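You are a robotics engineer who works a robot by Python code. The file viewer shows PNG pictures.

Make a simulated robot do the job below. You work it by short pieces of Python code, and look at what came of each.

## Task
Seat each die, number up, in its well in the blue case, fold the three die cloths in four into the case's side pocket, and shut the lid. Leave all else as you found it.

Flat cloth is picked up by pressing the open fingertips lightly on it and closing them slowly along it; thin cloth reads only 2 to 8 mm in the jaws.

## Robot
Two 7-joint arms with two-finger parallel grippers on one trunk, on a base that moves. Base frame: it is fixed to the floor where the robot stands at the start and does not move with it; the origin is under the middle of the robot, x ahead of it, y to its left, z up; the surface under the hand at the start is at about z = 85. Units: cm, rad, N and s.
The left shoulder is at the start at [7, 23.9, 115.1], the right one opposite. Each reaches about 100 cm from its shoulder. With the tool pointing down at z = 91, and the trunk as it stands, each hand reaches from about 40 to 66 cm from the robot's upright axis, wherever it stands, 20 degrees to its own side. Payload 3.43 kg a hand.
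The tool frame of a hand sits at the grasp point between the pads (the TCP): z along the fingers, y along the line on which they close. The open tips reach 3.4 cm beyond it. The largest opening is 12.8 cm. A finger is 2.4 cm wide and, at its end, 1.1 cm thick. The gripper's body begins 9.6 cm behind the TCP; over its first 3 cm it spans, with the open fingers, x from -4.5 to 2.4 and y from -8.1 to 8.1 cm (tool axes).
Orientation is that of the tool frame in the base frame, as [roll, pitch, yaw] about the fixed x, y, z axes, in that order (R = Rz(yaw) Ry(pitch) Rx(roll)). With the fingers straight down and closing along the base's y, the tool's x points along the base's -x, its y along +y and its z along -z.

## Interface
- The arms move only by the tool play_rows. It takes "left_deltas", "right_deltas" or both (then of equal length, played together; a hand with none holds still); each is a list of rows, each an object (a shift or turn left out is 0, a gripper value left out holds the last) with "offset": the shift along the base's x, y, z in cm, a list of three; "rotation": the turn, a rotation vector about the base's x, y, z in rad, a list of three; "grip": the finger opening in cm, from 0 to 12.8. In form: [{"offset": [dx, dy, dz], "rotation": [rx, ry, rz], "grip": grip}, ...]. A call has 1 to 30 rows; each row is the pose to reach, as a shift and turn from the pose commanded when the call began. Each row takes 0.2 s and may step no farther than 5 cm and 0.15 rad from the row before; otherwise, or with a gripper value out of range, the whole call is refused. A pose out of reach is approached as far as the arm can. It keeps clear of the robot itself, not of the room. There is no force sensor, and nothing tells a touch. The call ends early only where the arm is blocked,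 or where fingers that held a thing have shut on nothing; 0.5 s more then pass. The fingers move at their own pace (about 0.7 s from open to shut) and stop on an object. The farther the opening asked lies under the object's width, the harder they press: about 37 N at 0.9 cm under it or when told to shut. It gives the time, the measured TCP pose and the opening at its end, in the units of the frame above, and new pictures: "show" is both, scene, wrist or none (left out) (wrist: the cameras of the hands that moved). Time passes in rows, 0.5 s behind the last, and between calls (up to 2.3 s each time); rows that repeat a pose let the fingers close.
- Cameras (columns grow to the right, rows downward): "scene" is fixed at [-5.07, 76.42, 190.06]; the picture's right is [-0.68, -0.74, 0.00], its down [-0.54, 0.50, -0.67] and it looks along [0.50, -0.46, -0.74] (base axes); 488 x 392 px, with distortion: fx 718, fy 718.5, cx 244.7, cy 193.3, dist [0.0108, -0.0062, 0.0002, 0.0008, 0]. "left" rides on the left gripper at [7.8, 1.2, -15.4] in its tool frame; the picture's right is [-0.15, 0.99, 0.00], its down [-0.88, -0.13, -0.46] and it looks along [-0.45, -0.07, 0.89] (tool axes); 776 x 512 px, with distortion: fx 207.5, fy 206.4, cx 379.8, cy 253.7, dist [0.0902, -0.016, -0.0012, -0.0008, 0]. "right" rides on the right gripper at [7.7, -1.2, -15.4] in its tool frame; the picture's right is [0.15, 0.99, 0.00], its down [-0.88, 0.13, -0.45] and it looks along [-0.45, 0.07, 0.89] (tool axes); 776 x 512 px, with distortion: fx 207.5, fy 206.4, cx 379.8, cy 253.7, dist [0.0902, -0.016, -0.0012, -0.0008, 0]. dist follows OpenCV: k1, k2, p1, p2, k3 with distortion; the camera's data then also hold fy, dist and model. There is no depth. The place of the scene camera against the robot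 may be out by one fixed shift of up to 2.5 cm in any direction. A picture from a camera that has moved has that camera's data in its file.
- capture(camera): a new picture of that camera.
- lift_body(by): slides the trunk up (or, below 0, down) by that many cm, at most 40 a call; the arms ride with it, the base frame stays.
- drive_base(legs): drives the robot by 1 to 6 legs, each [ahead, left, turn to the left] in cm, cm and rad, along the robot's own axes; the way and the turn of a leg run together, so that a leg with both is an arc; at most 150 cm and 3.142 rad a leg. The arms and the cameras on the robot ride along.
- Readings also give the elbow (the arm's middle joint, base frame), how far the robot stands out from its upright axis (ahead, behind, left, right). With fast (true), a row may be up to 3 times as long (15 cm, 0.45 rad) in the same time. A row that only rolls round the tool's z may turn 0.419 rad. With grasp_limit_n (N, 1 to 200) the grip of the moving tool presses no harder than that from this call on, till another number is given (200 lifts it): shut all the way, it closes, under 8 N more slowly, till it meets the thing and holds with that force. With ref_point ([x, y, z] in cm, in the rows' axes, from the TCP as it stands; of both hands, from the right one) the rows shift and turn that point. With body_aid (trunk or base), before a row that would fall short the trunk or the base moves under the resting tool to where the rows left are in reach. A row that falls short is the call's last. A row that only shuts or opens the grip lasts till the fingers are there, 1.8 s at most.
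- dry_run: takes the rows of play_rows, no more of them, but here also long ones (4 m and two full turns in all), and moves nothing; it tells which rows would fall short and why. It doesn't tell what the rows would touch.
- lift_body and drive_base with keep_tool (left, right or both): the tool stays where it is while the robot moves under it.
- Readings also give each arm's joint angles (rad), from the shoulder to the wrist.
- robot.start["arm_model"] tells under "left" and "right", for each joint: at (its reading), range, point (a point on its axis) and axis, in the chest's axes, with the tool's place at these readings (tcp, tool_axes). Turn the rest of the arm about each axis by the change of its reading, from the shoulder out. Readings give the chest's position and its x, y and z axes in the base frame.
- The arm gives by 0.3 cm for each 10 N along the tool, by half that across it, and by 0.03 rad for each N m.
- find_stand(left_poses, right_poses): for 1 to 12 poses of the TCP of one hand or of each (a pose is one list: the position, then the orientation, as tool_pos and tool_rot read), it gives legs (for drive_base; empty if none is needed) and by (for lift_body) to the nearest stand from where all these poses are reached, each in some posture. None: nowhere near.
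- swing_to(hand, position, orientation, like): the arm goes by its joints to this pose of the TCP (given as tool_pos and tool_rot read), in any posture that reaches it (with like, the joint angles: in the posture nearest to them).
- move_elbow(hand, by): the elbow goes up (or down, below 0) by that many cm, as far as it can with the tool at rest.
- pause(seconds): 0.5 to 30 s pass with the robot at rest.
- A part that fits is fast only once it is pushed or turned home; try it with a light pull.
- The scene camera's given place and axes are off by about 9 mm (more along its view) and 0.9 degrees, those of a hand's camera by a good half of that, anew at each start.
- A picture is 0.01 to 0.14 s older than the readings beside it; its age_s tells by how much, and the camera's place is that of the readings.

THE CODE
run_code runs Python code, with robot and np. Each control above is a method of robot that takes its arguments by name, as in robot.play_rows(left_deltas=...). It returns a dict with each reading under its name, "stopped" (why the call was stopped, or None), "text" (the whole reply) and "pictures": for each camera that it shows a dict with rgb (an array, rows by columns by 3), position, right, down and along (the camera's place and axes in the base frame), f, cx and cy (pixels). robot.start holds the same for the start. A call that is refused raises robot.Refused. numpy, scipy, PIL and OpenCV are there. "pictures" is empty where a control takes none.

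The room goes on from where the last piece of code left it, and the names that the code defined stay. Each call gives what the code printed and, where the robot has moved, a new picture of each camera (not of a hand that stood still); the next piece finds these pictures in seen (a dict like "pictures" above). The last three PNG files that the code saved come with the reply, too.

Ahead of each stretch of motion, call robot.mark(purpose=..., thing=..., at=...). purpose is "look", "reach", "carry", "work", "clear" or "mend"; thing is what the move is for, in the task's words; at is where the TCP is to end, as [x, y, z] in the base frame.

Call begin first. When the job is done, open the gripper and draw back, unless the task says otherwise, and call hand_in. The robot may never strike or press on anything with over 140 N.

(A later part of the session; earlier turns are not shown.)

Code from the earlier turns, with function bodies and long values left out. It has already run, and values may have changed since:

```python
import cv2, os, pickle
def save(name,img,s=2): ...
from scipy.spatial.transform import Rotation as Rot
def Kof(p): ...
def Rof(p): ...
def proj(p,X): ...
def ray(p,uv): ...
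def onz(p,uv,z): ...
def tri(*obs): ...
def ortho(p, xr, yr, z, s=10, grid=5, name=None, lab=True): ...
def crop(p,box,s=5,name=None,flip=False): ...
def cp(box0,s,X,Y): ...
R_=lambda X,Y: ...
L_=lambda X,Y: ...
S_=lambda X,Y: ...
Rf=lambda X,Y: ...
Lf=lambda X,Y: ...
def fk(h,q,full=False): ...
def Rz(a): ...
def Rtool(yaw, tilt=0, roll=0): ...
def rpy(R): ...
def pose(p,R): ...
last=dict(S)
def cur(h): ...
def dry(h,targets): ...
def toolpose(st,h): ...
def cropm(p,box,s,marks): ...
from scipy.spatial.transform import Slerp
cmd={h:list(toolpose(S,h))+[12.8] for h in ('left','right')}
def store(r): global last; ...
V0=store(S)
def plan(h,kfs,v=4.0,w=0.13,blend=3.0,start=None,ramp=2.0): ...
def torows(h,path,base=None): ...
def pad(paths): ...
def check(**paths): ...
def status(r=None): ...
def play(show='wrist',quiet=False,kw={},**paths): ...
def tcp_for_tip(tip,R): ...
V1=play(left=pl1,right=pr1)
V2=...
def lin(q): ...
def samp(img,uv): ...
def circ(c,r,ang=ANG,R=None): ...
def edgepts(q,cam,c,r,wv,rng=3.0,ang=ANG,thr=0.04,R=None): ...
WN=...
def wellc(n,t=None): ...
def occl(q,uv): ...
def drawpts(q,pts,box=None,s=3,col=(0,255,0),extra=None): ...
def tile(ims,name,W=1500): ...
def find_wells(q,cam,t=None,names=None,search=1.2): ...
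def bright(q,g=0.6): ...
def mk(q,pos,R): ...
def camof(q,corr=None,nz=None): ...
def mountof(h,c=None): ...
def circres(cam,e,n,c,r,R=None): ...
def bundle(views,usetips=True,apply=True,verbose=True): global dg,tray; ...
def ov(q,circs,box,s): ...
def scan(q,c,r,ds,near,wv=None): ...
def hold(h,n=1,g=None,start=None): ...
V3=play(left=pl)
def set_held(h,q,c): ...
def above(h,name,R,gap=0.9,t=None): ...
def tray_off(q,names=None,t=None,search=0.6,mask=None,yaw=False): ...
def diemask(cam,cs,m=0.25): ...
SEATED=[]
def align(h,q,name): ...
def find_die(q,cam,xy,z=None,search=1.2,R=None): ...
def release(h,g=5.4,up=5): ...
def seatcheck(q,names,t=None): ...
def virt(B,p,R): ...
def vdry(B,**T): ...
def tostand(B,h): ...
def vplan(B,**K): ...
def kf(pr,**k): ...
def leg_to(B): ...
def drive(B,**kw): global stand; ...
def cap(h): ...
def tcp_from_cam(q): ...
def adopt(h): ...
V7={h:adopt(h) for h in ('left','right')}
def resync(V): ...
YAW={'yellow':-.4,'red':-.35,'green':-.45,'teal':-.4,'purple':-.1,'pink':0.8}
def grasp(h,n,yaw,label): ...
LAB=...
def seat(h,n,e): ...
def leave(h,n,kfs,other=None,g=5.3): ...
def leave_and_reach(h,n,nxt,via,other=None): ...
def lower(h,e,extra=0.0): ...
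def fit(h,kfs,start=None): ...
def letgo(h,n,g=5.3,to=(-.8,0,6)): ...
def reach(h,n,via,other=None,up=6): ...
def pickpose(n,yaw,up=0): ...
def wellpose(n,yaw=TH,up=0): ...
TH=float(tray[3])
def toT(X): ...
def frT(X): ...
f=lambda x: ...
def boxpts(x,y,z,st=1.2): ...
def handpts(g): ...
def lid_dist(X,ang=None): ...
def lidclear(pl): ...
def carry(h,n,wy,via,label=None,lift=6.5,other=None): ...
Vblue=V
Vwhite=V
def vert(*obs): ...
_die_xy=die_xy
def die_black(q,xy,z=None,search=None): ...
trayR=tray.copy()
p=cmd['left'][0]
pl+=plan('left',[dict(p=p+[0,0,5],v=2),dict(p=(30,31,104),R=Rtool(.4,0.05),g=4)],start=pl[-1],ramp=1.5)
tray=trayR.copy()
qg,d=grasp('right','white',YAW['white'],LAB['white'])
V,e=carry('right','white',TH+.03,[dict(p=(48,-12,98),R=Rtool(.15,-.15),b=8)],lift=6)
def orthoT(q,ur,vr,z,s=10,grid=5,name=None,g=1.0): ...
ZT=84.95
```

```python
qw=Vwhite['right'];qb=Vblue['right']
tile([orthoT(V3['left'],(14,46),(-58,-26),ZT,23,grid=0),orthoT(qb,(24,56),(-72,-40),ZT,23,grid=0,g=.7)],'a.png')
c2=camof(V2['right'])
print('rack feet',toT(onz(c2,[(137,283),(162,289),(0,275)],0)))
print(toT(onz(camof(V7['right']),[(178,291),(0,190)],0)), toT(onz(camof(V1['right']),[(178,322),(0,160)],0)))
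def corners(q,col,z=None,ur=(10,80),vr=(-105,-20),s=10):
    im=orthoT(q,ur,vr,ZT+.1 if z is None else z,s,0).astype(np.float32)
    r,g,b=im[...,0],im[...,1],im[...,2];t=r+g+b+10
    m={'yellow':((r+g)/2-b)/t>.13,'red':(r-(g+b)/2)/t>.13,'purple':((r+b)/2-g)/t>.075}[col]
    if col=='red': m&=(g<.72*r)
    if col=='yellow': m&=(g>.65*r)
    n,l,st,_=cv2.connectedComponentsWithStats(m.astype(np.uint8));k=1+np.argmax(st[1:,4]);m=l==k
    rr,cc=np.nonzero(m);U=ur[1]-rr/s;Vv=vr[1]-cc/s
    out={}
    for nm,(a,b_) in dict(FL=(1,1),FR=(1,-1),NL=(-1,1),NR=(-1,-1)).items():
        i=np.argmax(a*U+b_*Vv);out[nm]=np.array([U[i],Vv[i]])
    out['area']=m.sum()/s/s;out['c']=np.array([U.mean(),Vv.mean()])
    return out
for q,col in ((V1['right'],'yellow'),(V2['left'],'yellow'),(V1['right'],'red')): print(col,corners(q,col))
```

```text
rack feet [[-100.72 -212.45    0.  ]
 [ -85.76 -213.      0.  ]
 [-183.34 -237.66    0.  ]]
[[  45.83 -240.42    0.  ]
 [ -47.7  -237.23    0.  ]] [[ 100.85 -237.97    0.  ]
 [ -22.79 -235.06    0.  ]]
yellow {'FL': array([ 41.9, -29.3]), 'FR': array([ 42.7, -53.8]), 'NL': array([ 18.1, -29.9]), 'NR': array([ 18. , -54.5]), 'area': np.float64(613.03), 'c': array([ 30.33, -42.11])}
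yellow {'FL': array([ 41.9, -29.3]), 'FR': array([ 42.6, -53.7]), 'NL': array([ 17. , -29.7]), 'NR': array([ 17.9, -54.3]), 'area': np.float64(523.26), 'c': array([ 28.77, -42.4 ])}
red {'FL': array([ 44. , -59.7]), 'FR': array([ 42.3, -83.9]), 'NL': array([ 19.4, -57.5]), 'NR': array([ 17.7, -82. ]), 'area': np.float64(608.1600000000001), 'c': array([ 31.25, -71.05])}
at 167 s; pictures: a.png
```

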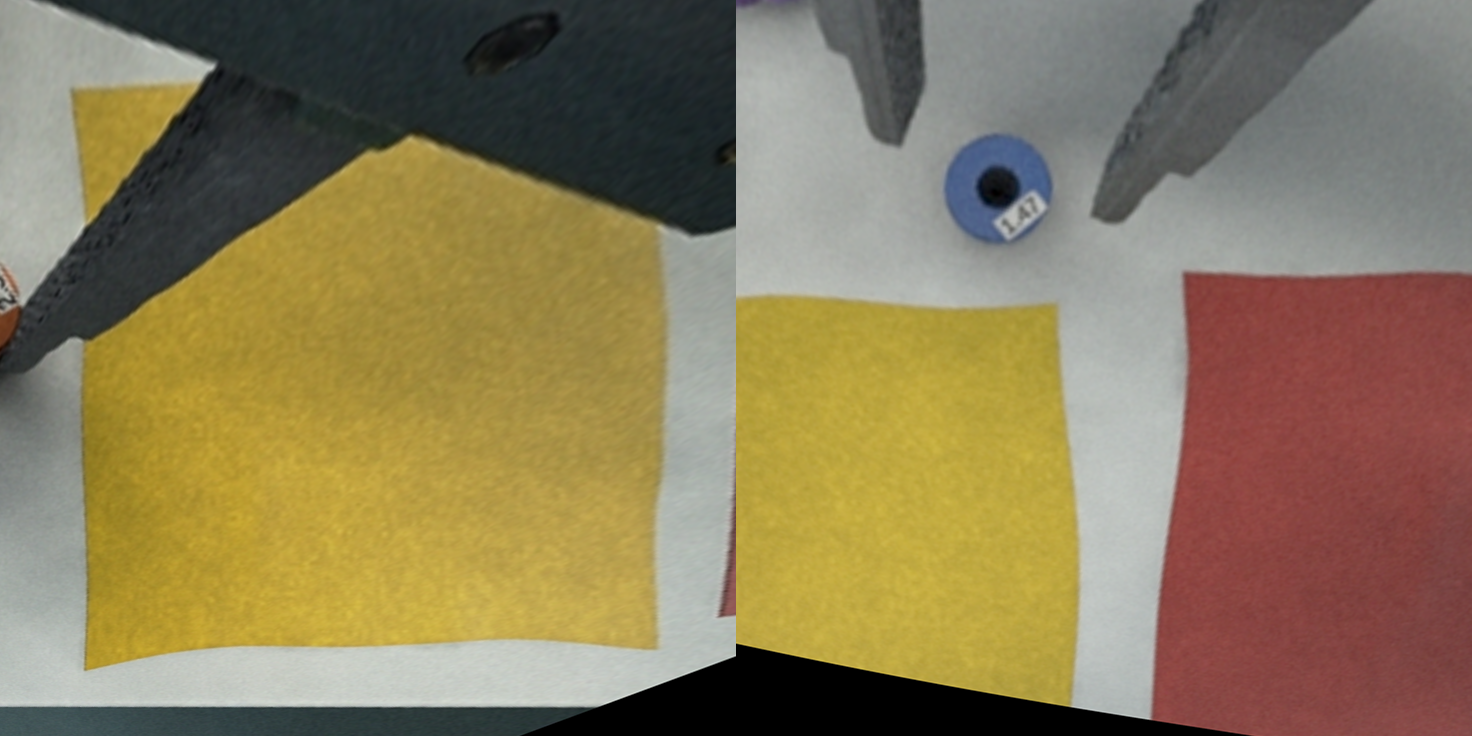

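```python
def tipT(u,v,z,yaw=0,tilt=0,roll=0):
    R=Rtool(TH+yaw,tilt,roll);return tcp_for_tip(frT([u,v,z]),R),R
def standT(u,v,a=0): 
    p=frT([u,v,0]);return (p[0],p[1],TH+a)
def sync(K,v=4.0,w=0.13,blend=3.0,starts=None,ramp=2.0):
    """two hands through the same number of keyframes, on one clock"""
    hs=list(K);D={}
    for h in hs:
        p0,R0,g0=(starts or {}).get(h) or cmd[h]
        ks=[dict(p=np.array(p0,float),R=R0,g=g0,v=v)]
        for k in K[h]: ks.append(dict(p=np.array(k.get('p',ks[-1]['p']),float),R=k.get('R',ks[-1]['R']),g=k.get('g',ks[-1]['g']),v=k.get('v',v),b=k.get('b',blend)))
        D[h]=ks
    n=len(D[hs[0]])-1;T=np.linspace(0,n,n*60+1);out={};DS=[];F={}
    Ls=np.max([np.linalg.norm(np.diff([k['p'] for k in D[h]],axis=0),axis=1) for h in hs],0)
    for h in hs:
        ks=D[h];Pk=np.array([k['p'] for k in ks]);L=Ls
        P=np.stack([np.interp(T,np.arange(n+1),Pk[:,i]) for i in range(3)],1)
        for j in range(1,n):
            b=ks[j]['b']
            if b<=0 or L[j-1]<1e-6 or L[j]<1e-6: continue
            fa=min(.5,b/L[j-1]);fb=min(.5,b/L[j]);A=Pk[j]+(Pk[j-1]-Pk[j])*fa;B_=Pk[j]+(Pk[j+1]-Pk[j])*fb
            m=(T>j-fa)&(T<j+fb);tt=T[m];s=np.where(tt<j,0.5*(tt-(j-fa))/fa,0.5+0.5*(tt-j)/fb)[:,None]
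            P[m]=(1-s)**2*A+2*s*(1-s)*Pk[j]+s*s*B_
        sl=Slerp(np.arange(n+1),Rot.from_matrix([k['R'] for k in ks]));Rs=sl(T);G=np.interp(T,np.arange(n+1),[k['g'] for k in ks])
        vv=np.array([ks[min(int(t)+1,n)]['v'] for t in T[:-1]])
        DS.append(np.maximum(np.maximum(np.linalg.norm(np.diff(P,axis=0),axis=1)/vv,(Rs[1:]*Rs[:-1].inv()).magnitude()/w),np.abs(np.diff(G))/3.0));F[h]=(P,sl,G)
    s=np.r_[0,np.cumsum(np.max(DS,0)+1e-9)];tot=s[-1]
    nr=max(1,int(np.ceil(tot+min(ramp,tot)-1e-6)));r=min(ramp,nr/2);t=np.arange(1,nr+1.)
    f=np.where(t<r,t*t/(2*r),np.where(t>nr-r,nr-r-(nr-t)**2/(2*r),t-r/2))/(nr-r) if r>0 else t/nr
    Ti=np.clip(np.interp(f*tot,s,T),0,n)
    return {h:[(np.array([np.interp(x,T,F[h][0][:,i]) for i in range(3)]),F[h][1]([x]).as_matrix()[0],float(np.interp(x,T,F[h][2]))) for x in Ti] for h in hs}
def vsync(B,K):
    P=sync(K,starts={h:tostand(B,h) for h in K})
    return check(**{h:[virt(B,p,R)+(g,) for p,R,g in pl] for h,pl in P.items()})
for su,sv in ((-21,-57),(-19,-55),(-22,-52)):
  B=standT(su,sv);print(su,sv,[toT(tostand(B,h)[0]) for h in('left','right')])
  for nm,vc in (('yellow',-42),('red',-71)):
    for near in ('left','right'):
        far='right' if near=='left' else 'left'
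        K={h:[kf(tipT(u,vc+dv,z)) for dv,z in ((12 if h=='left' else -12,99),(0,92),(0,85),(-5,97),(11,86))] for h,u in((near,19.6),(far,41.4))}
        print(' ',nm,'near',near,end=' ');vsync(B,K)
```

```text
-21 -57 [array([ 23.95, -25.98, 104.  ]), array([ 22.21, -55.07,  90.33])]
  yellow near left dry 20 rows: right hand would fall short: row 19, 20 (row 19: joint 2 at its end (1 is at the shoulder); short by 0.5 cm and 0.0 rad; no clear posture reaches the last pose from here; it does with the base 10.0 cm ahead and 0.0 to the left; it does with the tool turned by [0.227, 0.14, 0.0] rad about the base axes; with body_aid the robot looks for a place from which the rows are in reach)
  yellow near right dry 19 rows: every row is in reach
  red near left dry 23 rows: every row is in reach
  red near right dry 24 rows: every row is in reach
-19 -55 [array([ 25.95, -23.98, 104.  ]), array([ 24.21, -53.07,  90.33])]
  yellow near left dry 19 rows: every row is in reach
  yellow near right dry 18 rows: every row is in reach
  red near left dry 23 rows: every row is in reach
  red near right dry 24 rows: every row is in reach
-22 -52 [array([ 22.95, -20.98, 104.  ]), array([ 21.21, -50.07,  90.33])]
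  yellow near left dry 20 rows: every row is in reach
  yellow near right dry 19 rows: every row is in reach
  red near left dry 24 rows: every row is in reach
  red near right dry 25 rows: every row is in reach
at 167 s; pictures: scene
```

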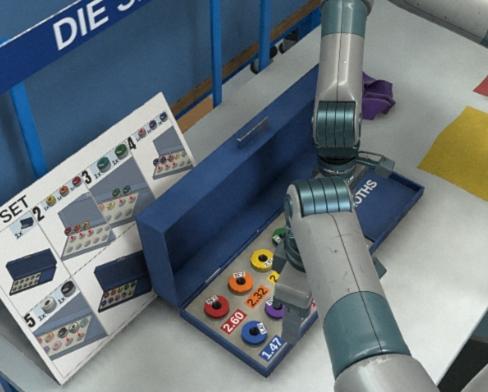

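```python
p=cmd['right'][0]
robot.mark(purpose='clear',thing=LAB['white'],at=[40,2,103])
pl=hold('right',2,g=4.8);pl+=plan('right',[dict(p=p+[0,0,5],v=2),dict(p=(40,2,103),R=Rtool(.4,0),g=5)],start=pl[-1],ramp=1.5)
assert check(right=pl)
V=play(right=pl);SEATED.append('white')
ims=seatcheck(V['right'],[n for n in WN if n!='black'])
tile([orthoT(V['right'],(35,58),(-25,31),88.0,26,grid=0)],'a.png')
Bc=standT(-20,-55)
robot.mark(purpose='reach',thing='yellow die cloth',at=list(map(float,tipT(19.6,-42,85)[0])))
drive(Bc)
```

```text
dry 9 rows: every row is in reach
left [ 30.06  31.11 103.93] err [ 0.06  0.11 -0.07] [-0.  1. -0.] open 4.01 q [ 2.22  1.08 -1.96  2.26 -1.27  1.51 -2.15] elb [-1.1, 46.3, 127.9]
right [ 39.93   2.   102.98] err [-0.07  0.   -0.02] [-0. -3.  2.] open 4.8 q [ 2.07  0.24 -1.72  2.18 -1.18  1.29 -1.16] elb [61.1, -23.1, 135.0]
t 170.2 base [7.0, -18.53, 0.532] chest [7.38, -18.5, 115.1] stopped None
red hidden
orange hidden
yellow hidden
 die [50.08 12.51  0.82] z 87.96 med res 0.11 n 24 16 free z [50.44 12.8   0.83 87.39]
green off [ 0.14 -0.08]
 die [50.85  6.07  0.83] z 87.96 med res 0.10 n 24 23 free z [51.01  6.14  0.83 87.72]
teal off [-0.02 -0.08]
 die [39.04 30.72  0.84] z 87.96 med res 0.19 n 24 20 free z [39.07 30.83  0.84 87.87]
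blue off [0.03 0.01]
 die [39.94 24.32  0.83] z 87.96 med res 0.21 n 24 24 free z [40.12 25.03  0.85 87.19]
purple off [-0.01  0.04]
 die [40.89 17.82  0.82] z 87.96 med res 0.10 n 24 25 free z [41.01 18.11  0.83 87.56]
pink off [-0.   -0.02]
 die [42.85  4.91  0.82] z 87.96 med res 0.09 n 24 25 free z [42.79  4.87  0.81 88.13]
white off [ 0.08 -0.06]
left [ 28.5  -20.19 103.94] err [-0.11  0.8  -0.06] [-4. -2.  2.] open 4.01 q [ 2.22  1.09 -1.96  2.27 -1.27  1.51 -2.15] elb [5.3, 5.7, 127.8]
right [ 26.64 -50.87 102.95] err [-0.2   0.75 -0.05] [-2. -3.  3.] open 4.8 q [ 2.07  0.24 -1.72  2.18 -1.18  1.29 -1.16] elb [36.7, -82.1, 135.0]
t 173.6 base [-11.49, -58.06, 0.142] chest [-11.27, -57.52, 115.1] stopped None
at 174 s; pictures: scene, right, left, a.png
```

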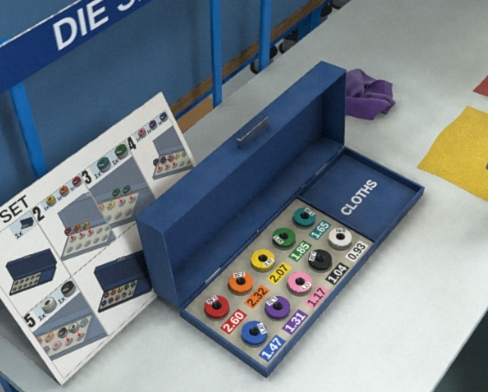

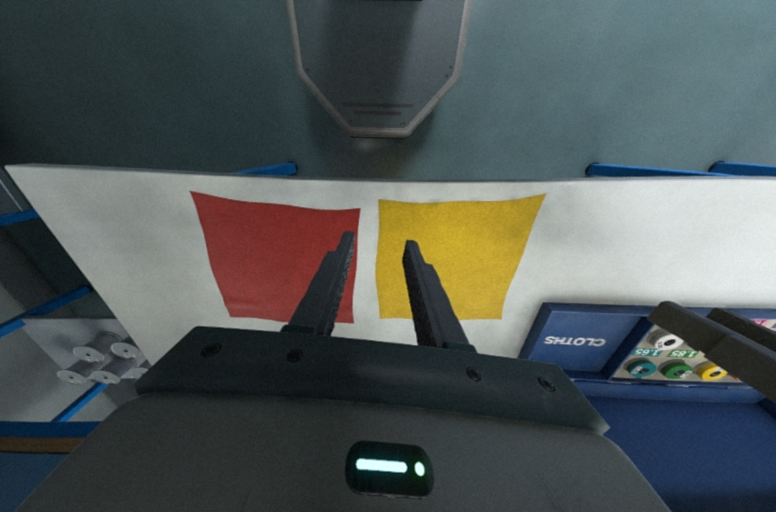

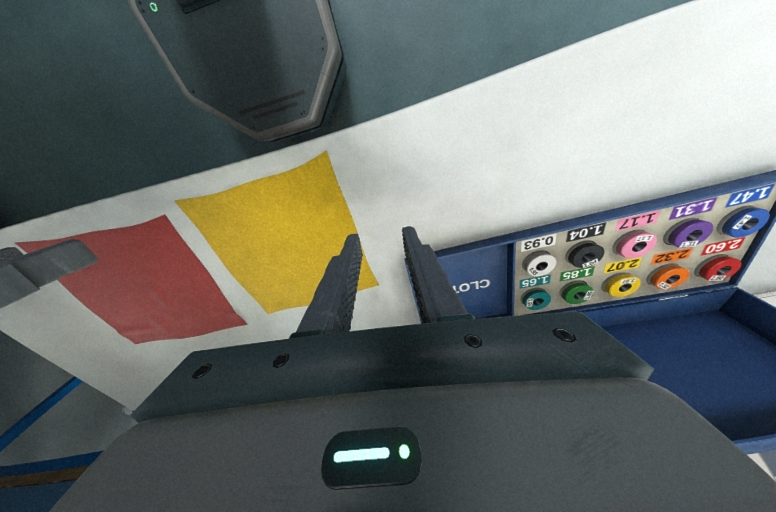

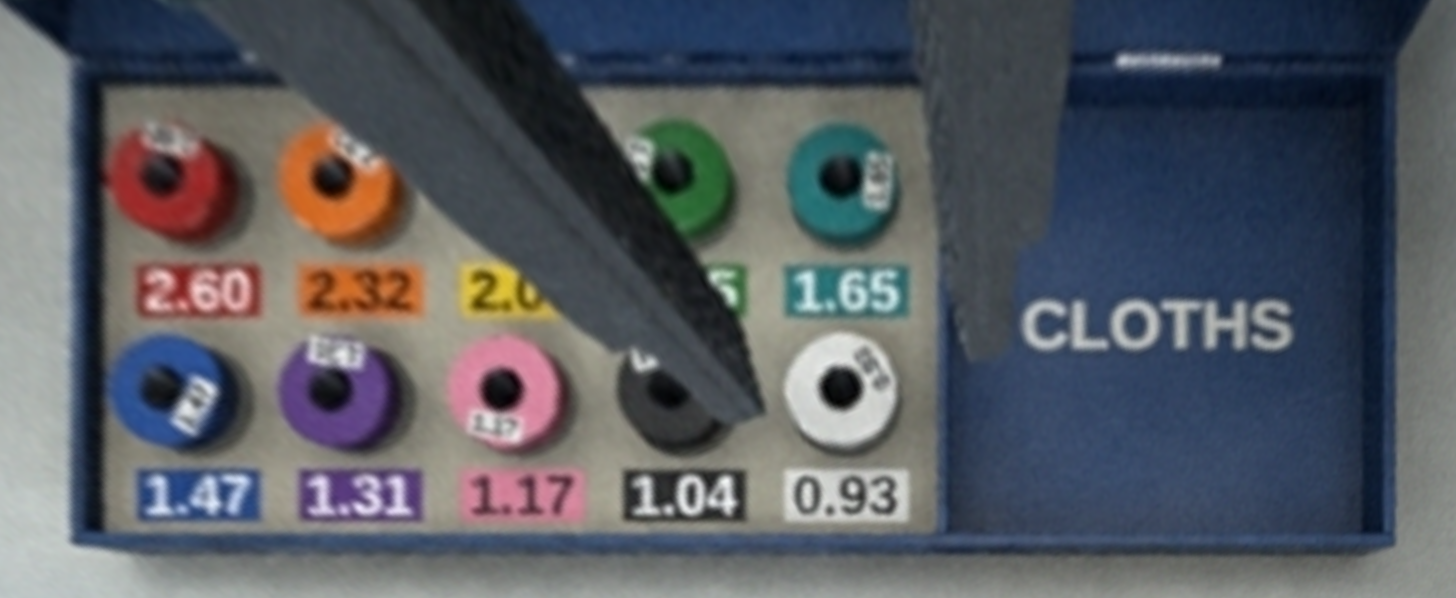

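```python
V8={h:adopt(h) for h in ('left','right')};resync(V8)
for h in V8:
    for col in ('yellow','red'): print(h,col,corners(V8[h],col))
tile([orthoT(V8['right'],(12,58),(-90,-2),ZT,16),orthoT(V8['left'],(12,58),(-90,-2),ZT,16)],'a.png')
```

```text
left [ 28.47 -20.19 103.95] [ 28.5  -20.19 103.94]
right [ 26.6  -50.95 102.94] [ 26.64 -50.87 102.95]
left yellow {'FL': array([ 30.1, -29.8]), 'FR': array([ 42.6, -53.7]), 'NL': array([ 17. , -29.7]), 'NR': array([ 17.8, -54.2]), 'area': np.float64(510.3), 'c': array([ 28.62, -43.44])}
left red {'FL': array([ 44. , -59.5]), 'FR': array([ 42.2, -83.7]), 'NL': array([ 19.3, -57.3]), 'NR': array([ 17.7, -81.8]), 'area': np.float64(559.74), 'c': array([ 31.96, -70.33])}
right yellow {'FL': array([ 41.7, -29.4]), 'FR': array([ 42.6, -53.8]), 'NL': array([ 17.1, -29.9]), 'NR': array([ 17.9, -54.5]), 'area': np.float64(505.73999999999995), 'c': array([ 29.02, -41.64])}
right red {'FL': array([ 43.9, -59.7]), 'FR': array([ 42.1, -84. ]), 'NL': array([ 19.3, -57.6]), 'NR': array([ 17.6, -82.1]), 'area': np.float64(483.02), 'c': array([ 29.94, -72.79])}
at 174 s; pictures: a.png
```

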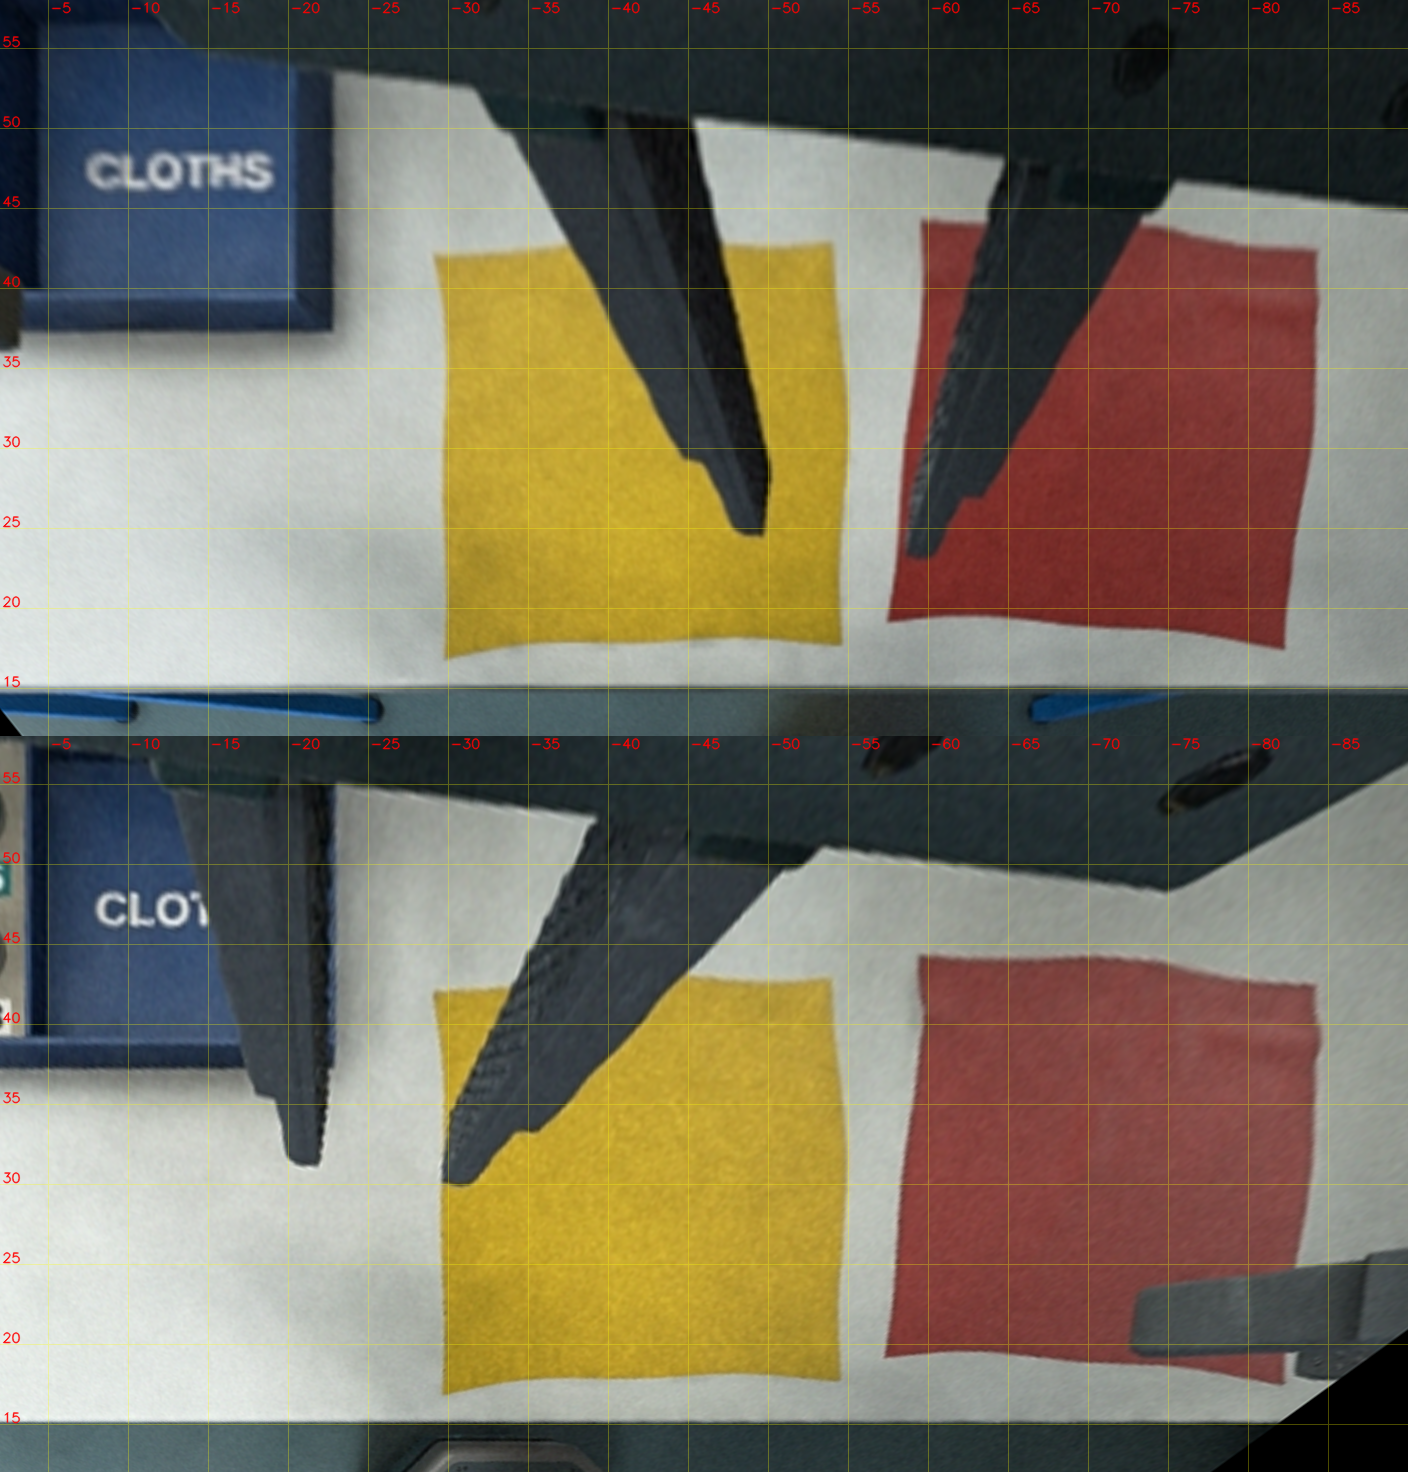

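```python
def lag(V):
    for h,q in V.items():
        if h=='scene': continue
        p,R=tcp_from_cam(q);tip=p+3.4*R[:,2];tc=cmd[h][0]+3.4*cmd[h][1][:,2]
        print(h,'tip',toT(tip),'cmd',toT(tc),'lag',toT(tip-tc),'rot',np.round(toT(Rot.from_matrix(R@cmd[h][1].T).as_rotvec())*1000),'open',last[h+'_opening'],'elb',toT(last[h+'_elbow']))
PN={'right':(19.9,-42.1),'left':(41.2,-41.7)};YW=0.02
K={'left':[kf(tipT(39,-35,95,YW),g=5),kf(tipT(*PN['left'],88,YW)),kf(tipT(*PN['left'],85.7,YW),v=1.5,b=0),kf(tipT(*PN['left'],84.9,YW),v=.4)],
   'right':[kf(tipT(19.5,-48,95,YW),g=5),kf(tipT(*PN['right'],88,YW)),kf(tipT(*PN['right'],85.7,YW),v=1.5,b=0),kf(tipT(*PN['right'],84.9,YW),v=.4)]}
P=sync(K)
if check(**P):
    robot.mark(purpose='reach',thing='yellow die cloth',at=list(map(float,P['right'][-1][0])))
    V=play(quiet=True,**P);lag(V)
```

```text
dry 13 rows: every row is in reach
right tip [ 19.9  -42.16  85.13] cmd [ 19.9 -42.1  84.9] lag [-0.   -0.06  0.23] rot [-1. -0.  2.] open 4.8 elb [ 28.26 -72.33 124.9 ]
left tip [ 41.16 -41.76  85.15] cmd [ 41.2 -41.7  84.9] lag [-0.04 -0.06  0.25] rot [ 0. -3.  0.] open 4.99 elb [ 25.49 -13.72 123.3 ]
at 176 s; pictures: scene, right, left
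```

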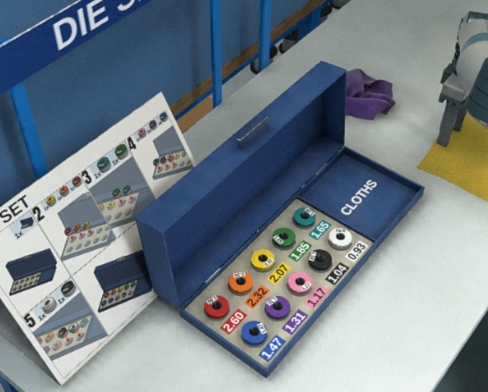

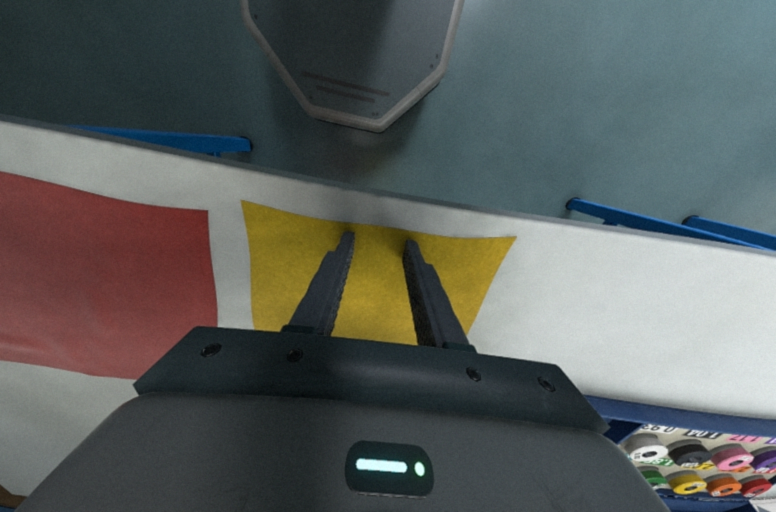

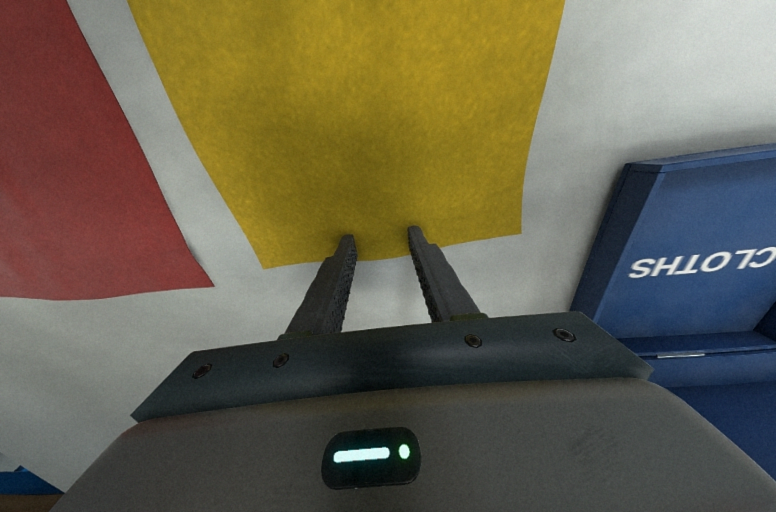

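```python
def closing(h,step=0.5,to=0,start=None,holdn=1):
    p,R,g=start if start is not None else cmd[h];n=int(np.ceil((g-to)/step))
    return [(p.copy(),R.copy(),float(x)) for x in list(np.linspace(g,to,n+1)[1:])+[to]*holdn]
robot.mark(purpose='work',thing='yellow die cloth',at=list(map(float,cmd['right'][0])))
V=play(quiet=True,left=closing('left'),right=closing('right'));lag(V)
tile([crop(bright(V['right'],.8),(230,170,530,345),5),crop(bright(V['left'],.8),(230,130,530,330),5)],'a.png')
```

```text
right tip [ 19.86 -42.1   85.13] cmd [ 19.9 -42.1  84.9] lag [-0.04 -0.    0.23] rot [-1. -3.  2.] open 0.19 elb [ 28.27 -72.24 124.9 ]
left tip [ 41.16 -41.77  85.16] cmd [ 41.2 -41.7  84.9] lag [-0.04 -0.07  0.26] rot [1. 3. 2.] open 0.79 elb [ 25.47 -13.82 123.3 ]
at 204 s; pictures: scene, right, left, a.png
```

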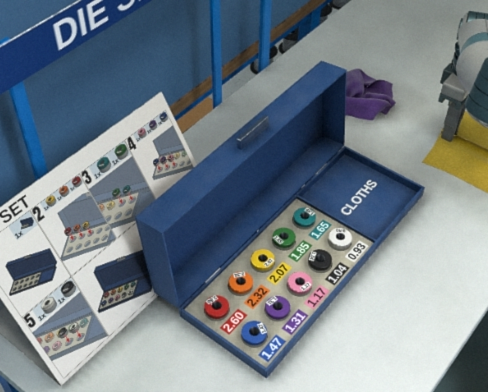

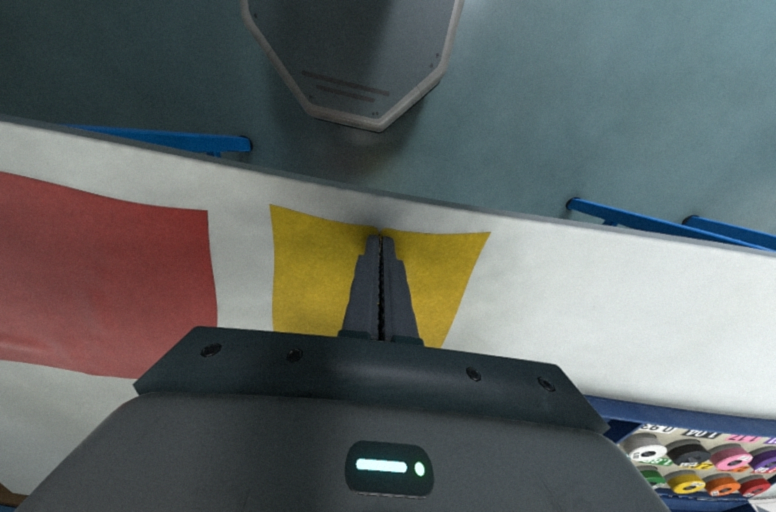

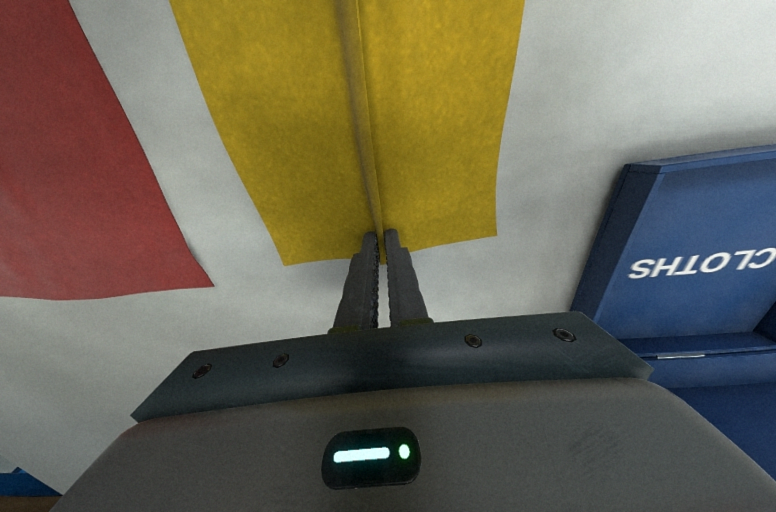

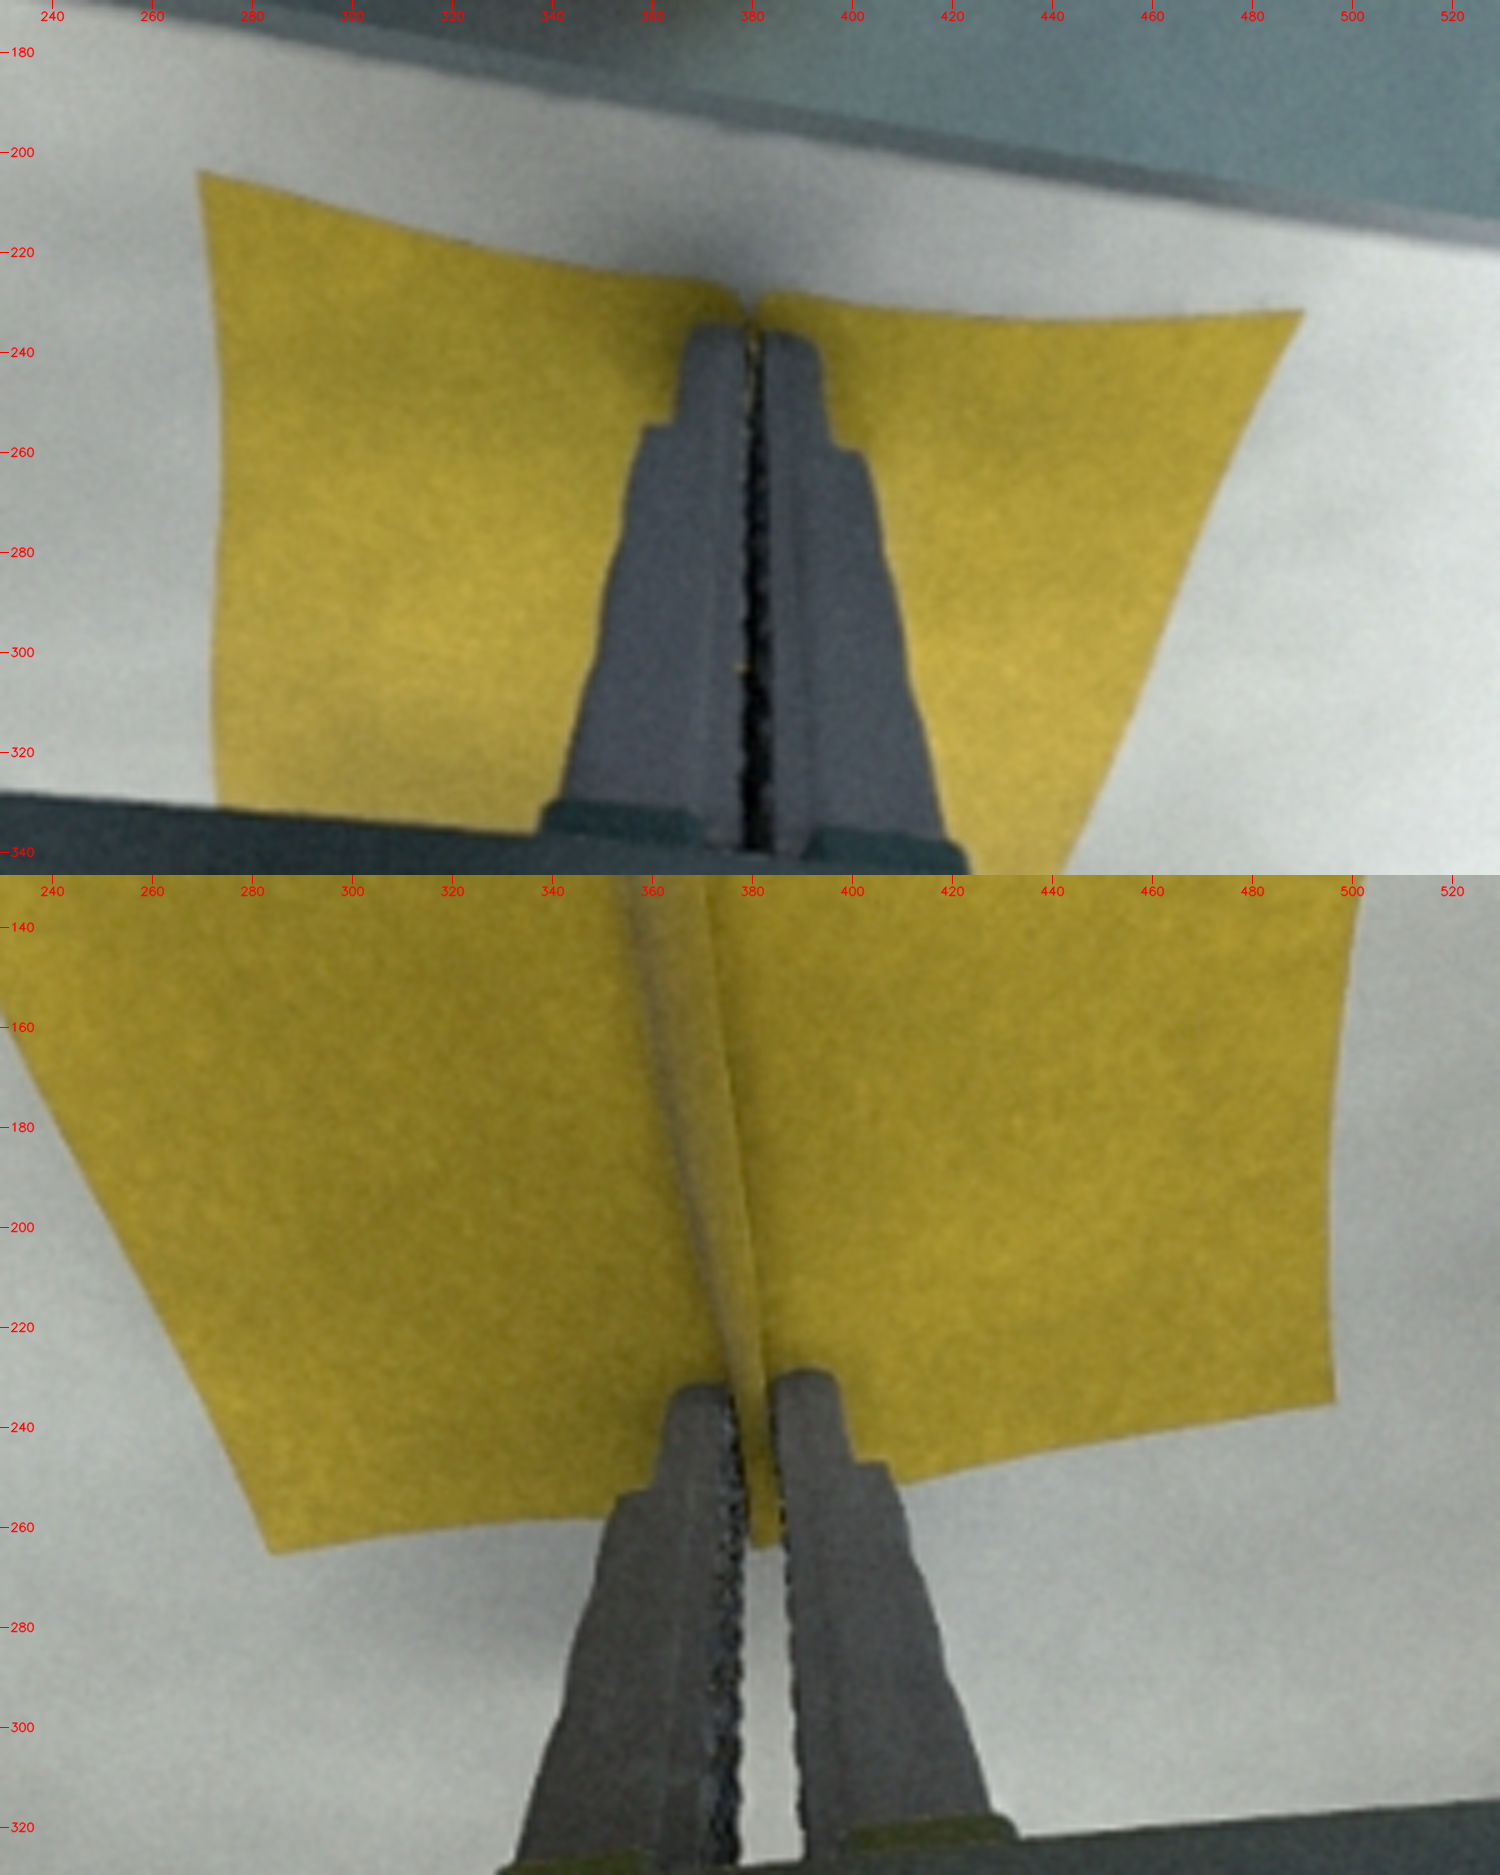

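```python
print(last['text'])
r=robot.capture(camera='left');print(r['text']);q=store(r)['left']
tile([crop(bright(q,.7),(340,200,420,290),12)],'a.png')
```

```text
time: 204.1
left_tool_pos: [46.81, -35.4, 88.55]
left_tool_rot: [3.14, -0.002, -2.974]
left_opening: 0.79
left_joint angles: [1.813, 0.499, -2.007, 1.744, -1.407, 1.229, -1.946]
left_elbow: [27.2, -10.0, 123.3]
right_tool_pos: [25.77, -38.71, 88.54]
right_tool_rot: [-3.14, 0.003, -2.974]
right_opening: 0.19
right_joint angles: [1.824, -0.099, -1.878, 1.93, -1.445, 1.18, -1.201]
right_elbow: [38.4, -67.4, 124.9]
left joints allow a turn about the tool's z of: [1.047, -5.061]
right joints allow a turn about the tool's z of: [4.363, -1.745]
trunk travel left (down, up): [-63.2, 30.8]
robot x, y, heading: [-11.49, -58.05, 0.142]
stands out: [66.0, 30.0, 50.0, 30.0]
chest position: [-11.26, -57.58, 115.18]
chest axes: [[0.99, 0.1407, -0.0037], [-0.1407, 0.99, -0.0011], [0.0035, 0.0016, 1.0]]
taken
at 204 s; pictures: a.png
```

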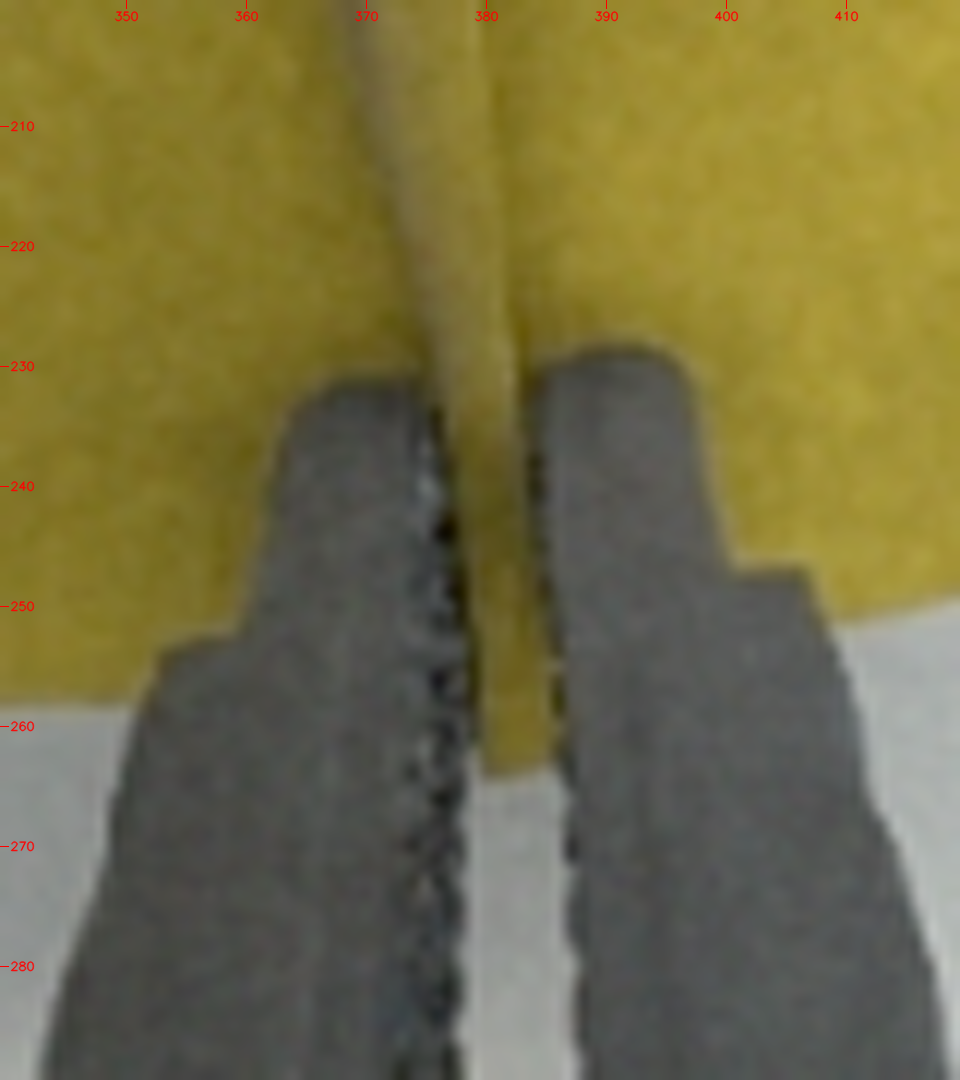

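```python
K={h:[kf(tipT(PN[h][0],PN[h][1],88,YW),v=1.5),kf(tipT(PN[h][0]+(.1 if h=='left' else -.1),PN[h][1]-5,97.3,YW),v=2)] for h in PN}
P=sync(K)
if check(**P):
    robot.mark(purpose='work',thing='yellow die cloth',at=list(map(float,tipT(19.8,-31,86)[0])))
    V=play(quiet=True,**P);lag(V);print(last['time'])
tile([crop(bright(V['right'],.8),(230,150,530,345),4),crop(bright(V['left'],.8),(230,0,530,330),4)],'a.png')
```

```text
dry 10 rows: every row is in reach
right tip [ 19.75 -47.19  97.24] cmd [ 19.8 -47.1  97.3] lag [-0.05 -0.09 -0.06] rot [-2. -1.  2.] open 0.19 elb [ 26.15 -79.2  132.8 ]
left tip [ 41.23 -46.72  97.34] cmd [ 41.3 -46.7  97.3] lag [-0.07 -0.02  0.04] rot [2. 4. 2.] open 0.74 elb [ 24.94 -17.48 130.1 ]
207.4
at 208 s; pictures: scene, right, left
```

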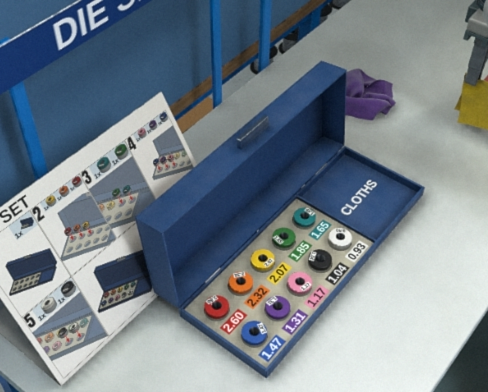

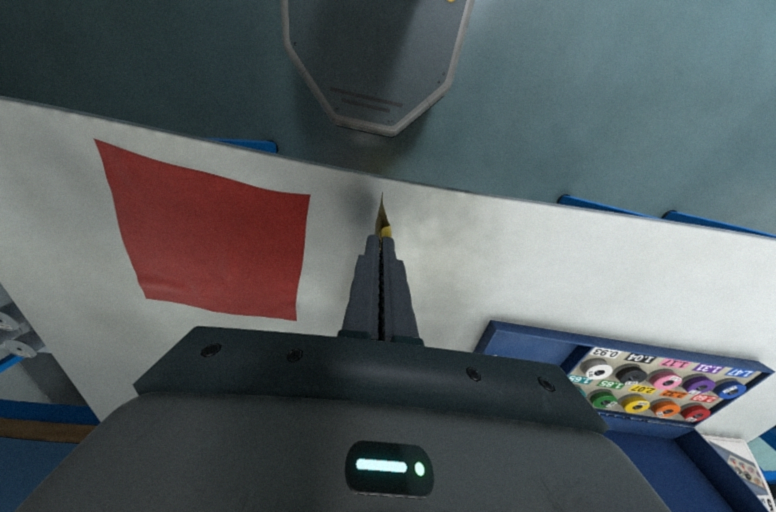

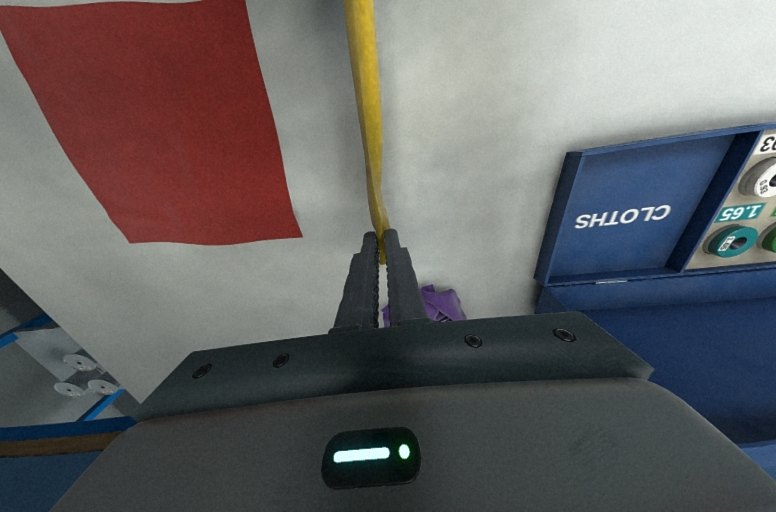

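```python
U={'left':41.3,'right':19.8};DV={'left':.4,'right':0}
for rl in (-.4,-.3):
    K={h:[kf(tipT(U[h],-44.5+DV[h],95,YW,0,rl*.15),v=1.6),kf(tipT(U[h],-40.5+DV[h],92,YW,0,rl*.4),v=1.6),kf(tipT(U[h],-33.5+DV[h],86.6,YW,0,rl*.9),v=1.6),kf(tipT(U[h],-31.5+DV[h],85.95,YW,0,rl),v=1.2)] for h in U}
    P=sync(K,blend=2)
    K2={h:[kf(tipT(U[h],-30.3+DV[h],86.3,YW,0,rl),g=2.5,v=.6),kf(tipT(U[h],-27.5+DV[h],86.9,YW,0,rl),v=1.2),kf(tipT(U[h],-26+DV[h],91,YW,0,rl*.5),v=2)] for h in U}
    P2=sync(K2,starts={h:P[h][-1] for h in U},blend=1.5,ramp=1)
    print(rl,lidclear(P['left']+P2['left']))
    if check(**{h:P[h]+P2[h] for h in U}): break
else: raise SystemExit
V=play(quiet=True,**P);lag(V);print(last['time'])
tile([crop(bright(V['right'],.8),(180,130,530,345),3),crop(bright(V['left'],.8),(180,0,530,330),3)],'b.png')
```

```text
-0.4 10.930882953530109
dry 24 rows: right hand would fall short: row 13, 14, 15, 16, 17, 18, 19, 20, 21, 22, 23, 24 (row 13: joint 2 at its end (1 is at the shoulder); short by 1.5 cm and 0.035 rad; no clear posture reaches the last pose from here; it does with the base 0.0 cm ahead and 10.0 to the left; it does with the tool turned by [0.262, 0.035, 0.0] rad about the base axes; with body_aid the robot looks for a place from which the rows are in reach)
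-0.3 11.056171819270089
dry 24 rows: right hand would fall short: row 14, 15, 16, 17, 18, 19, 20, 21, 22, 23, 24 (row 14: joint 2 at its end (1 is at the shoulder); short by 0.9 cm and 0.017 rad; no clear posture reaches the last pose from here; it does with the base 7.1 cm ahead and 7.1 to the left; it does with the tool turned by [0.157, 0.209, -0.035] rad about the base axes; with body_aid the robot looks for a place from which the rows are in reach)
Traceback (most recent call last):
  File "code55", line 10, in <module>
    else: raise SystemExit
          ^^^^^^^^^^^^^^^^
SystemExit
at 208 s; pictures: scene
```

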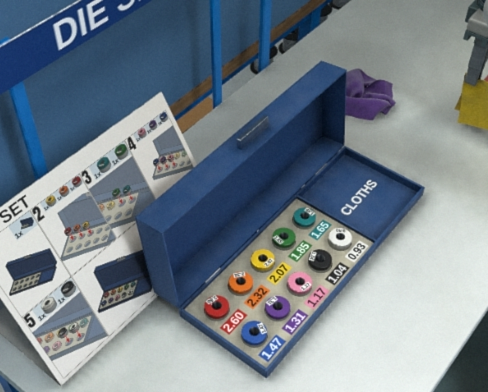

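```python
def laydown(U,DV,vend,sgn,rl,yw,pre=None,zt=85.0,du=0):
    r=-sgn*rl
    K={h:([kf(tipT(U[h]+du*.6,vend-sgn*15.5+DV[h],zt+11.6,yw),v=2)] if pre else [])+[kf(tipT(U[h]+du,vend-sgn*13+DV[h],zt+10,yw,0,r*.15),v=1.6),kf(tipT(U[h]+du,vend-sgn*9+DV[h],zt+7,yw,0,r*.4),v=1.6),kf(tipT(U[h]+du,vend-sgn*2+DV[h],zt+1.6,yw,0,r*.9),v=1.6),kf(tipT(U[h]+du,vend+DV[h],zt+.95,yw,0,r),v=1.2)] for h in U}
    P=sync(K,blend=2)
    K2={h:[kf(tipT(U[h]+du,vend+sgn*1.2+DV[h],zt+1.3,yw,0,r),g=2.5,v=.6),kf(tipT(U[h]+du,vend+sgn*4+DV[h],zt+1.9,yw,0,r*.9),v=1.2),kf(tipT(U[h]+du,vend+sgn*5+DV[h],zt+7,yw,0,r*.3),v=2)] for h in U}
    P2=sync(K2,starts={h:P[h][-1] for h in U},blend=1.5,ramp=1)
    return P,P2
for vend,rl,du in ((-38,.35,3),(-39,.3,4),(-40,.3,5)):
    P,P2=laydown(U,DV,vend,1,rl,YW,pre=True,du=du)
    print(vend,lidclear(P['left']+P2['left']))
    if check(**{h:P[h]+P2[h] for h in U}): break
else: raise RuntimeError
robot.mark(purpose='work',thing='yellow die cloth',at=list(map(float,P['right'][-1][0])))
V=play(quiet=True,**P);lag(V);print(last['time'])
tile([crop(bright(V['right'],.8),(180,130,530,345),3),crop(bright(V['left'],.8),(180,0,530,330),3)],'b.png')
```

```text
-38 8.055523918339171
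dry 26 rows: every row is in reach
right tip [ 22.79 -38.06  85.97] cmd [ 22.8  -38.    85.95] lag [-0.01 -0.06  0.02] rot [ 3. -2.  5.] open 0.19 elb [ 24.45 -60.36 124.2 ]
left tip [ 44.24 -37.73  85.9 ] cmd [ 44.3  -37.6   85.95] lag [-0.06 -0.13 -0.05] rot [-1. -0.  3.] open 0.72 elb [ 20.72  -4.84 118.8 ]
212.9
at 213 s; pictures: scene, right, left, b.png
```

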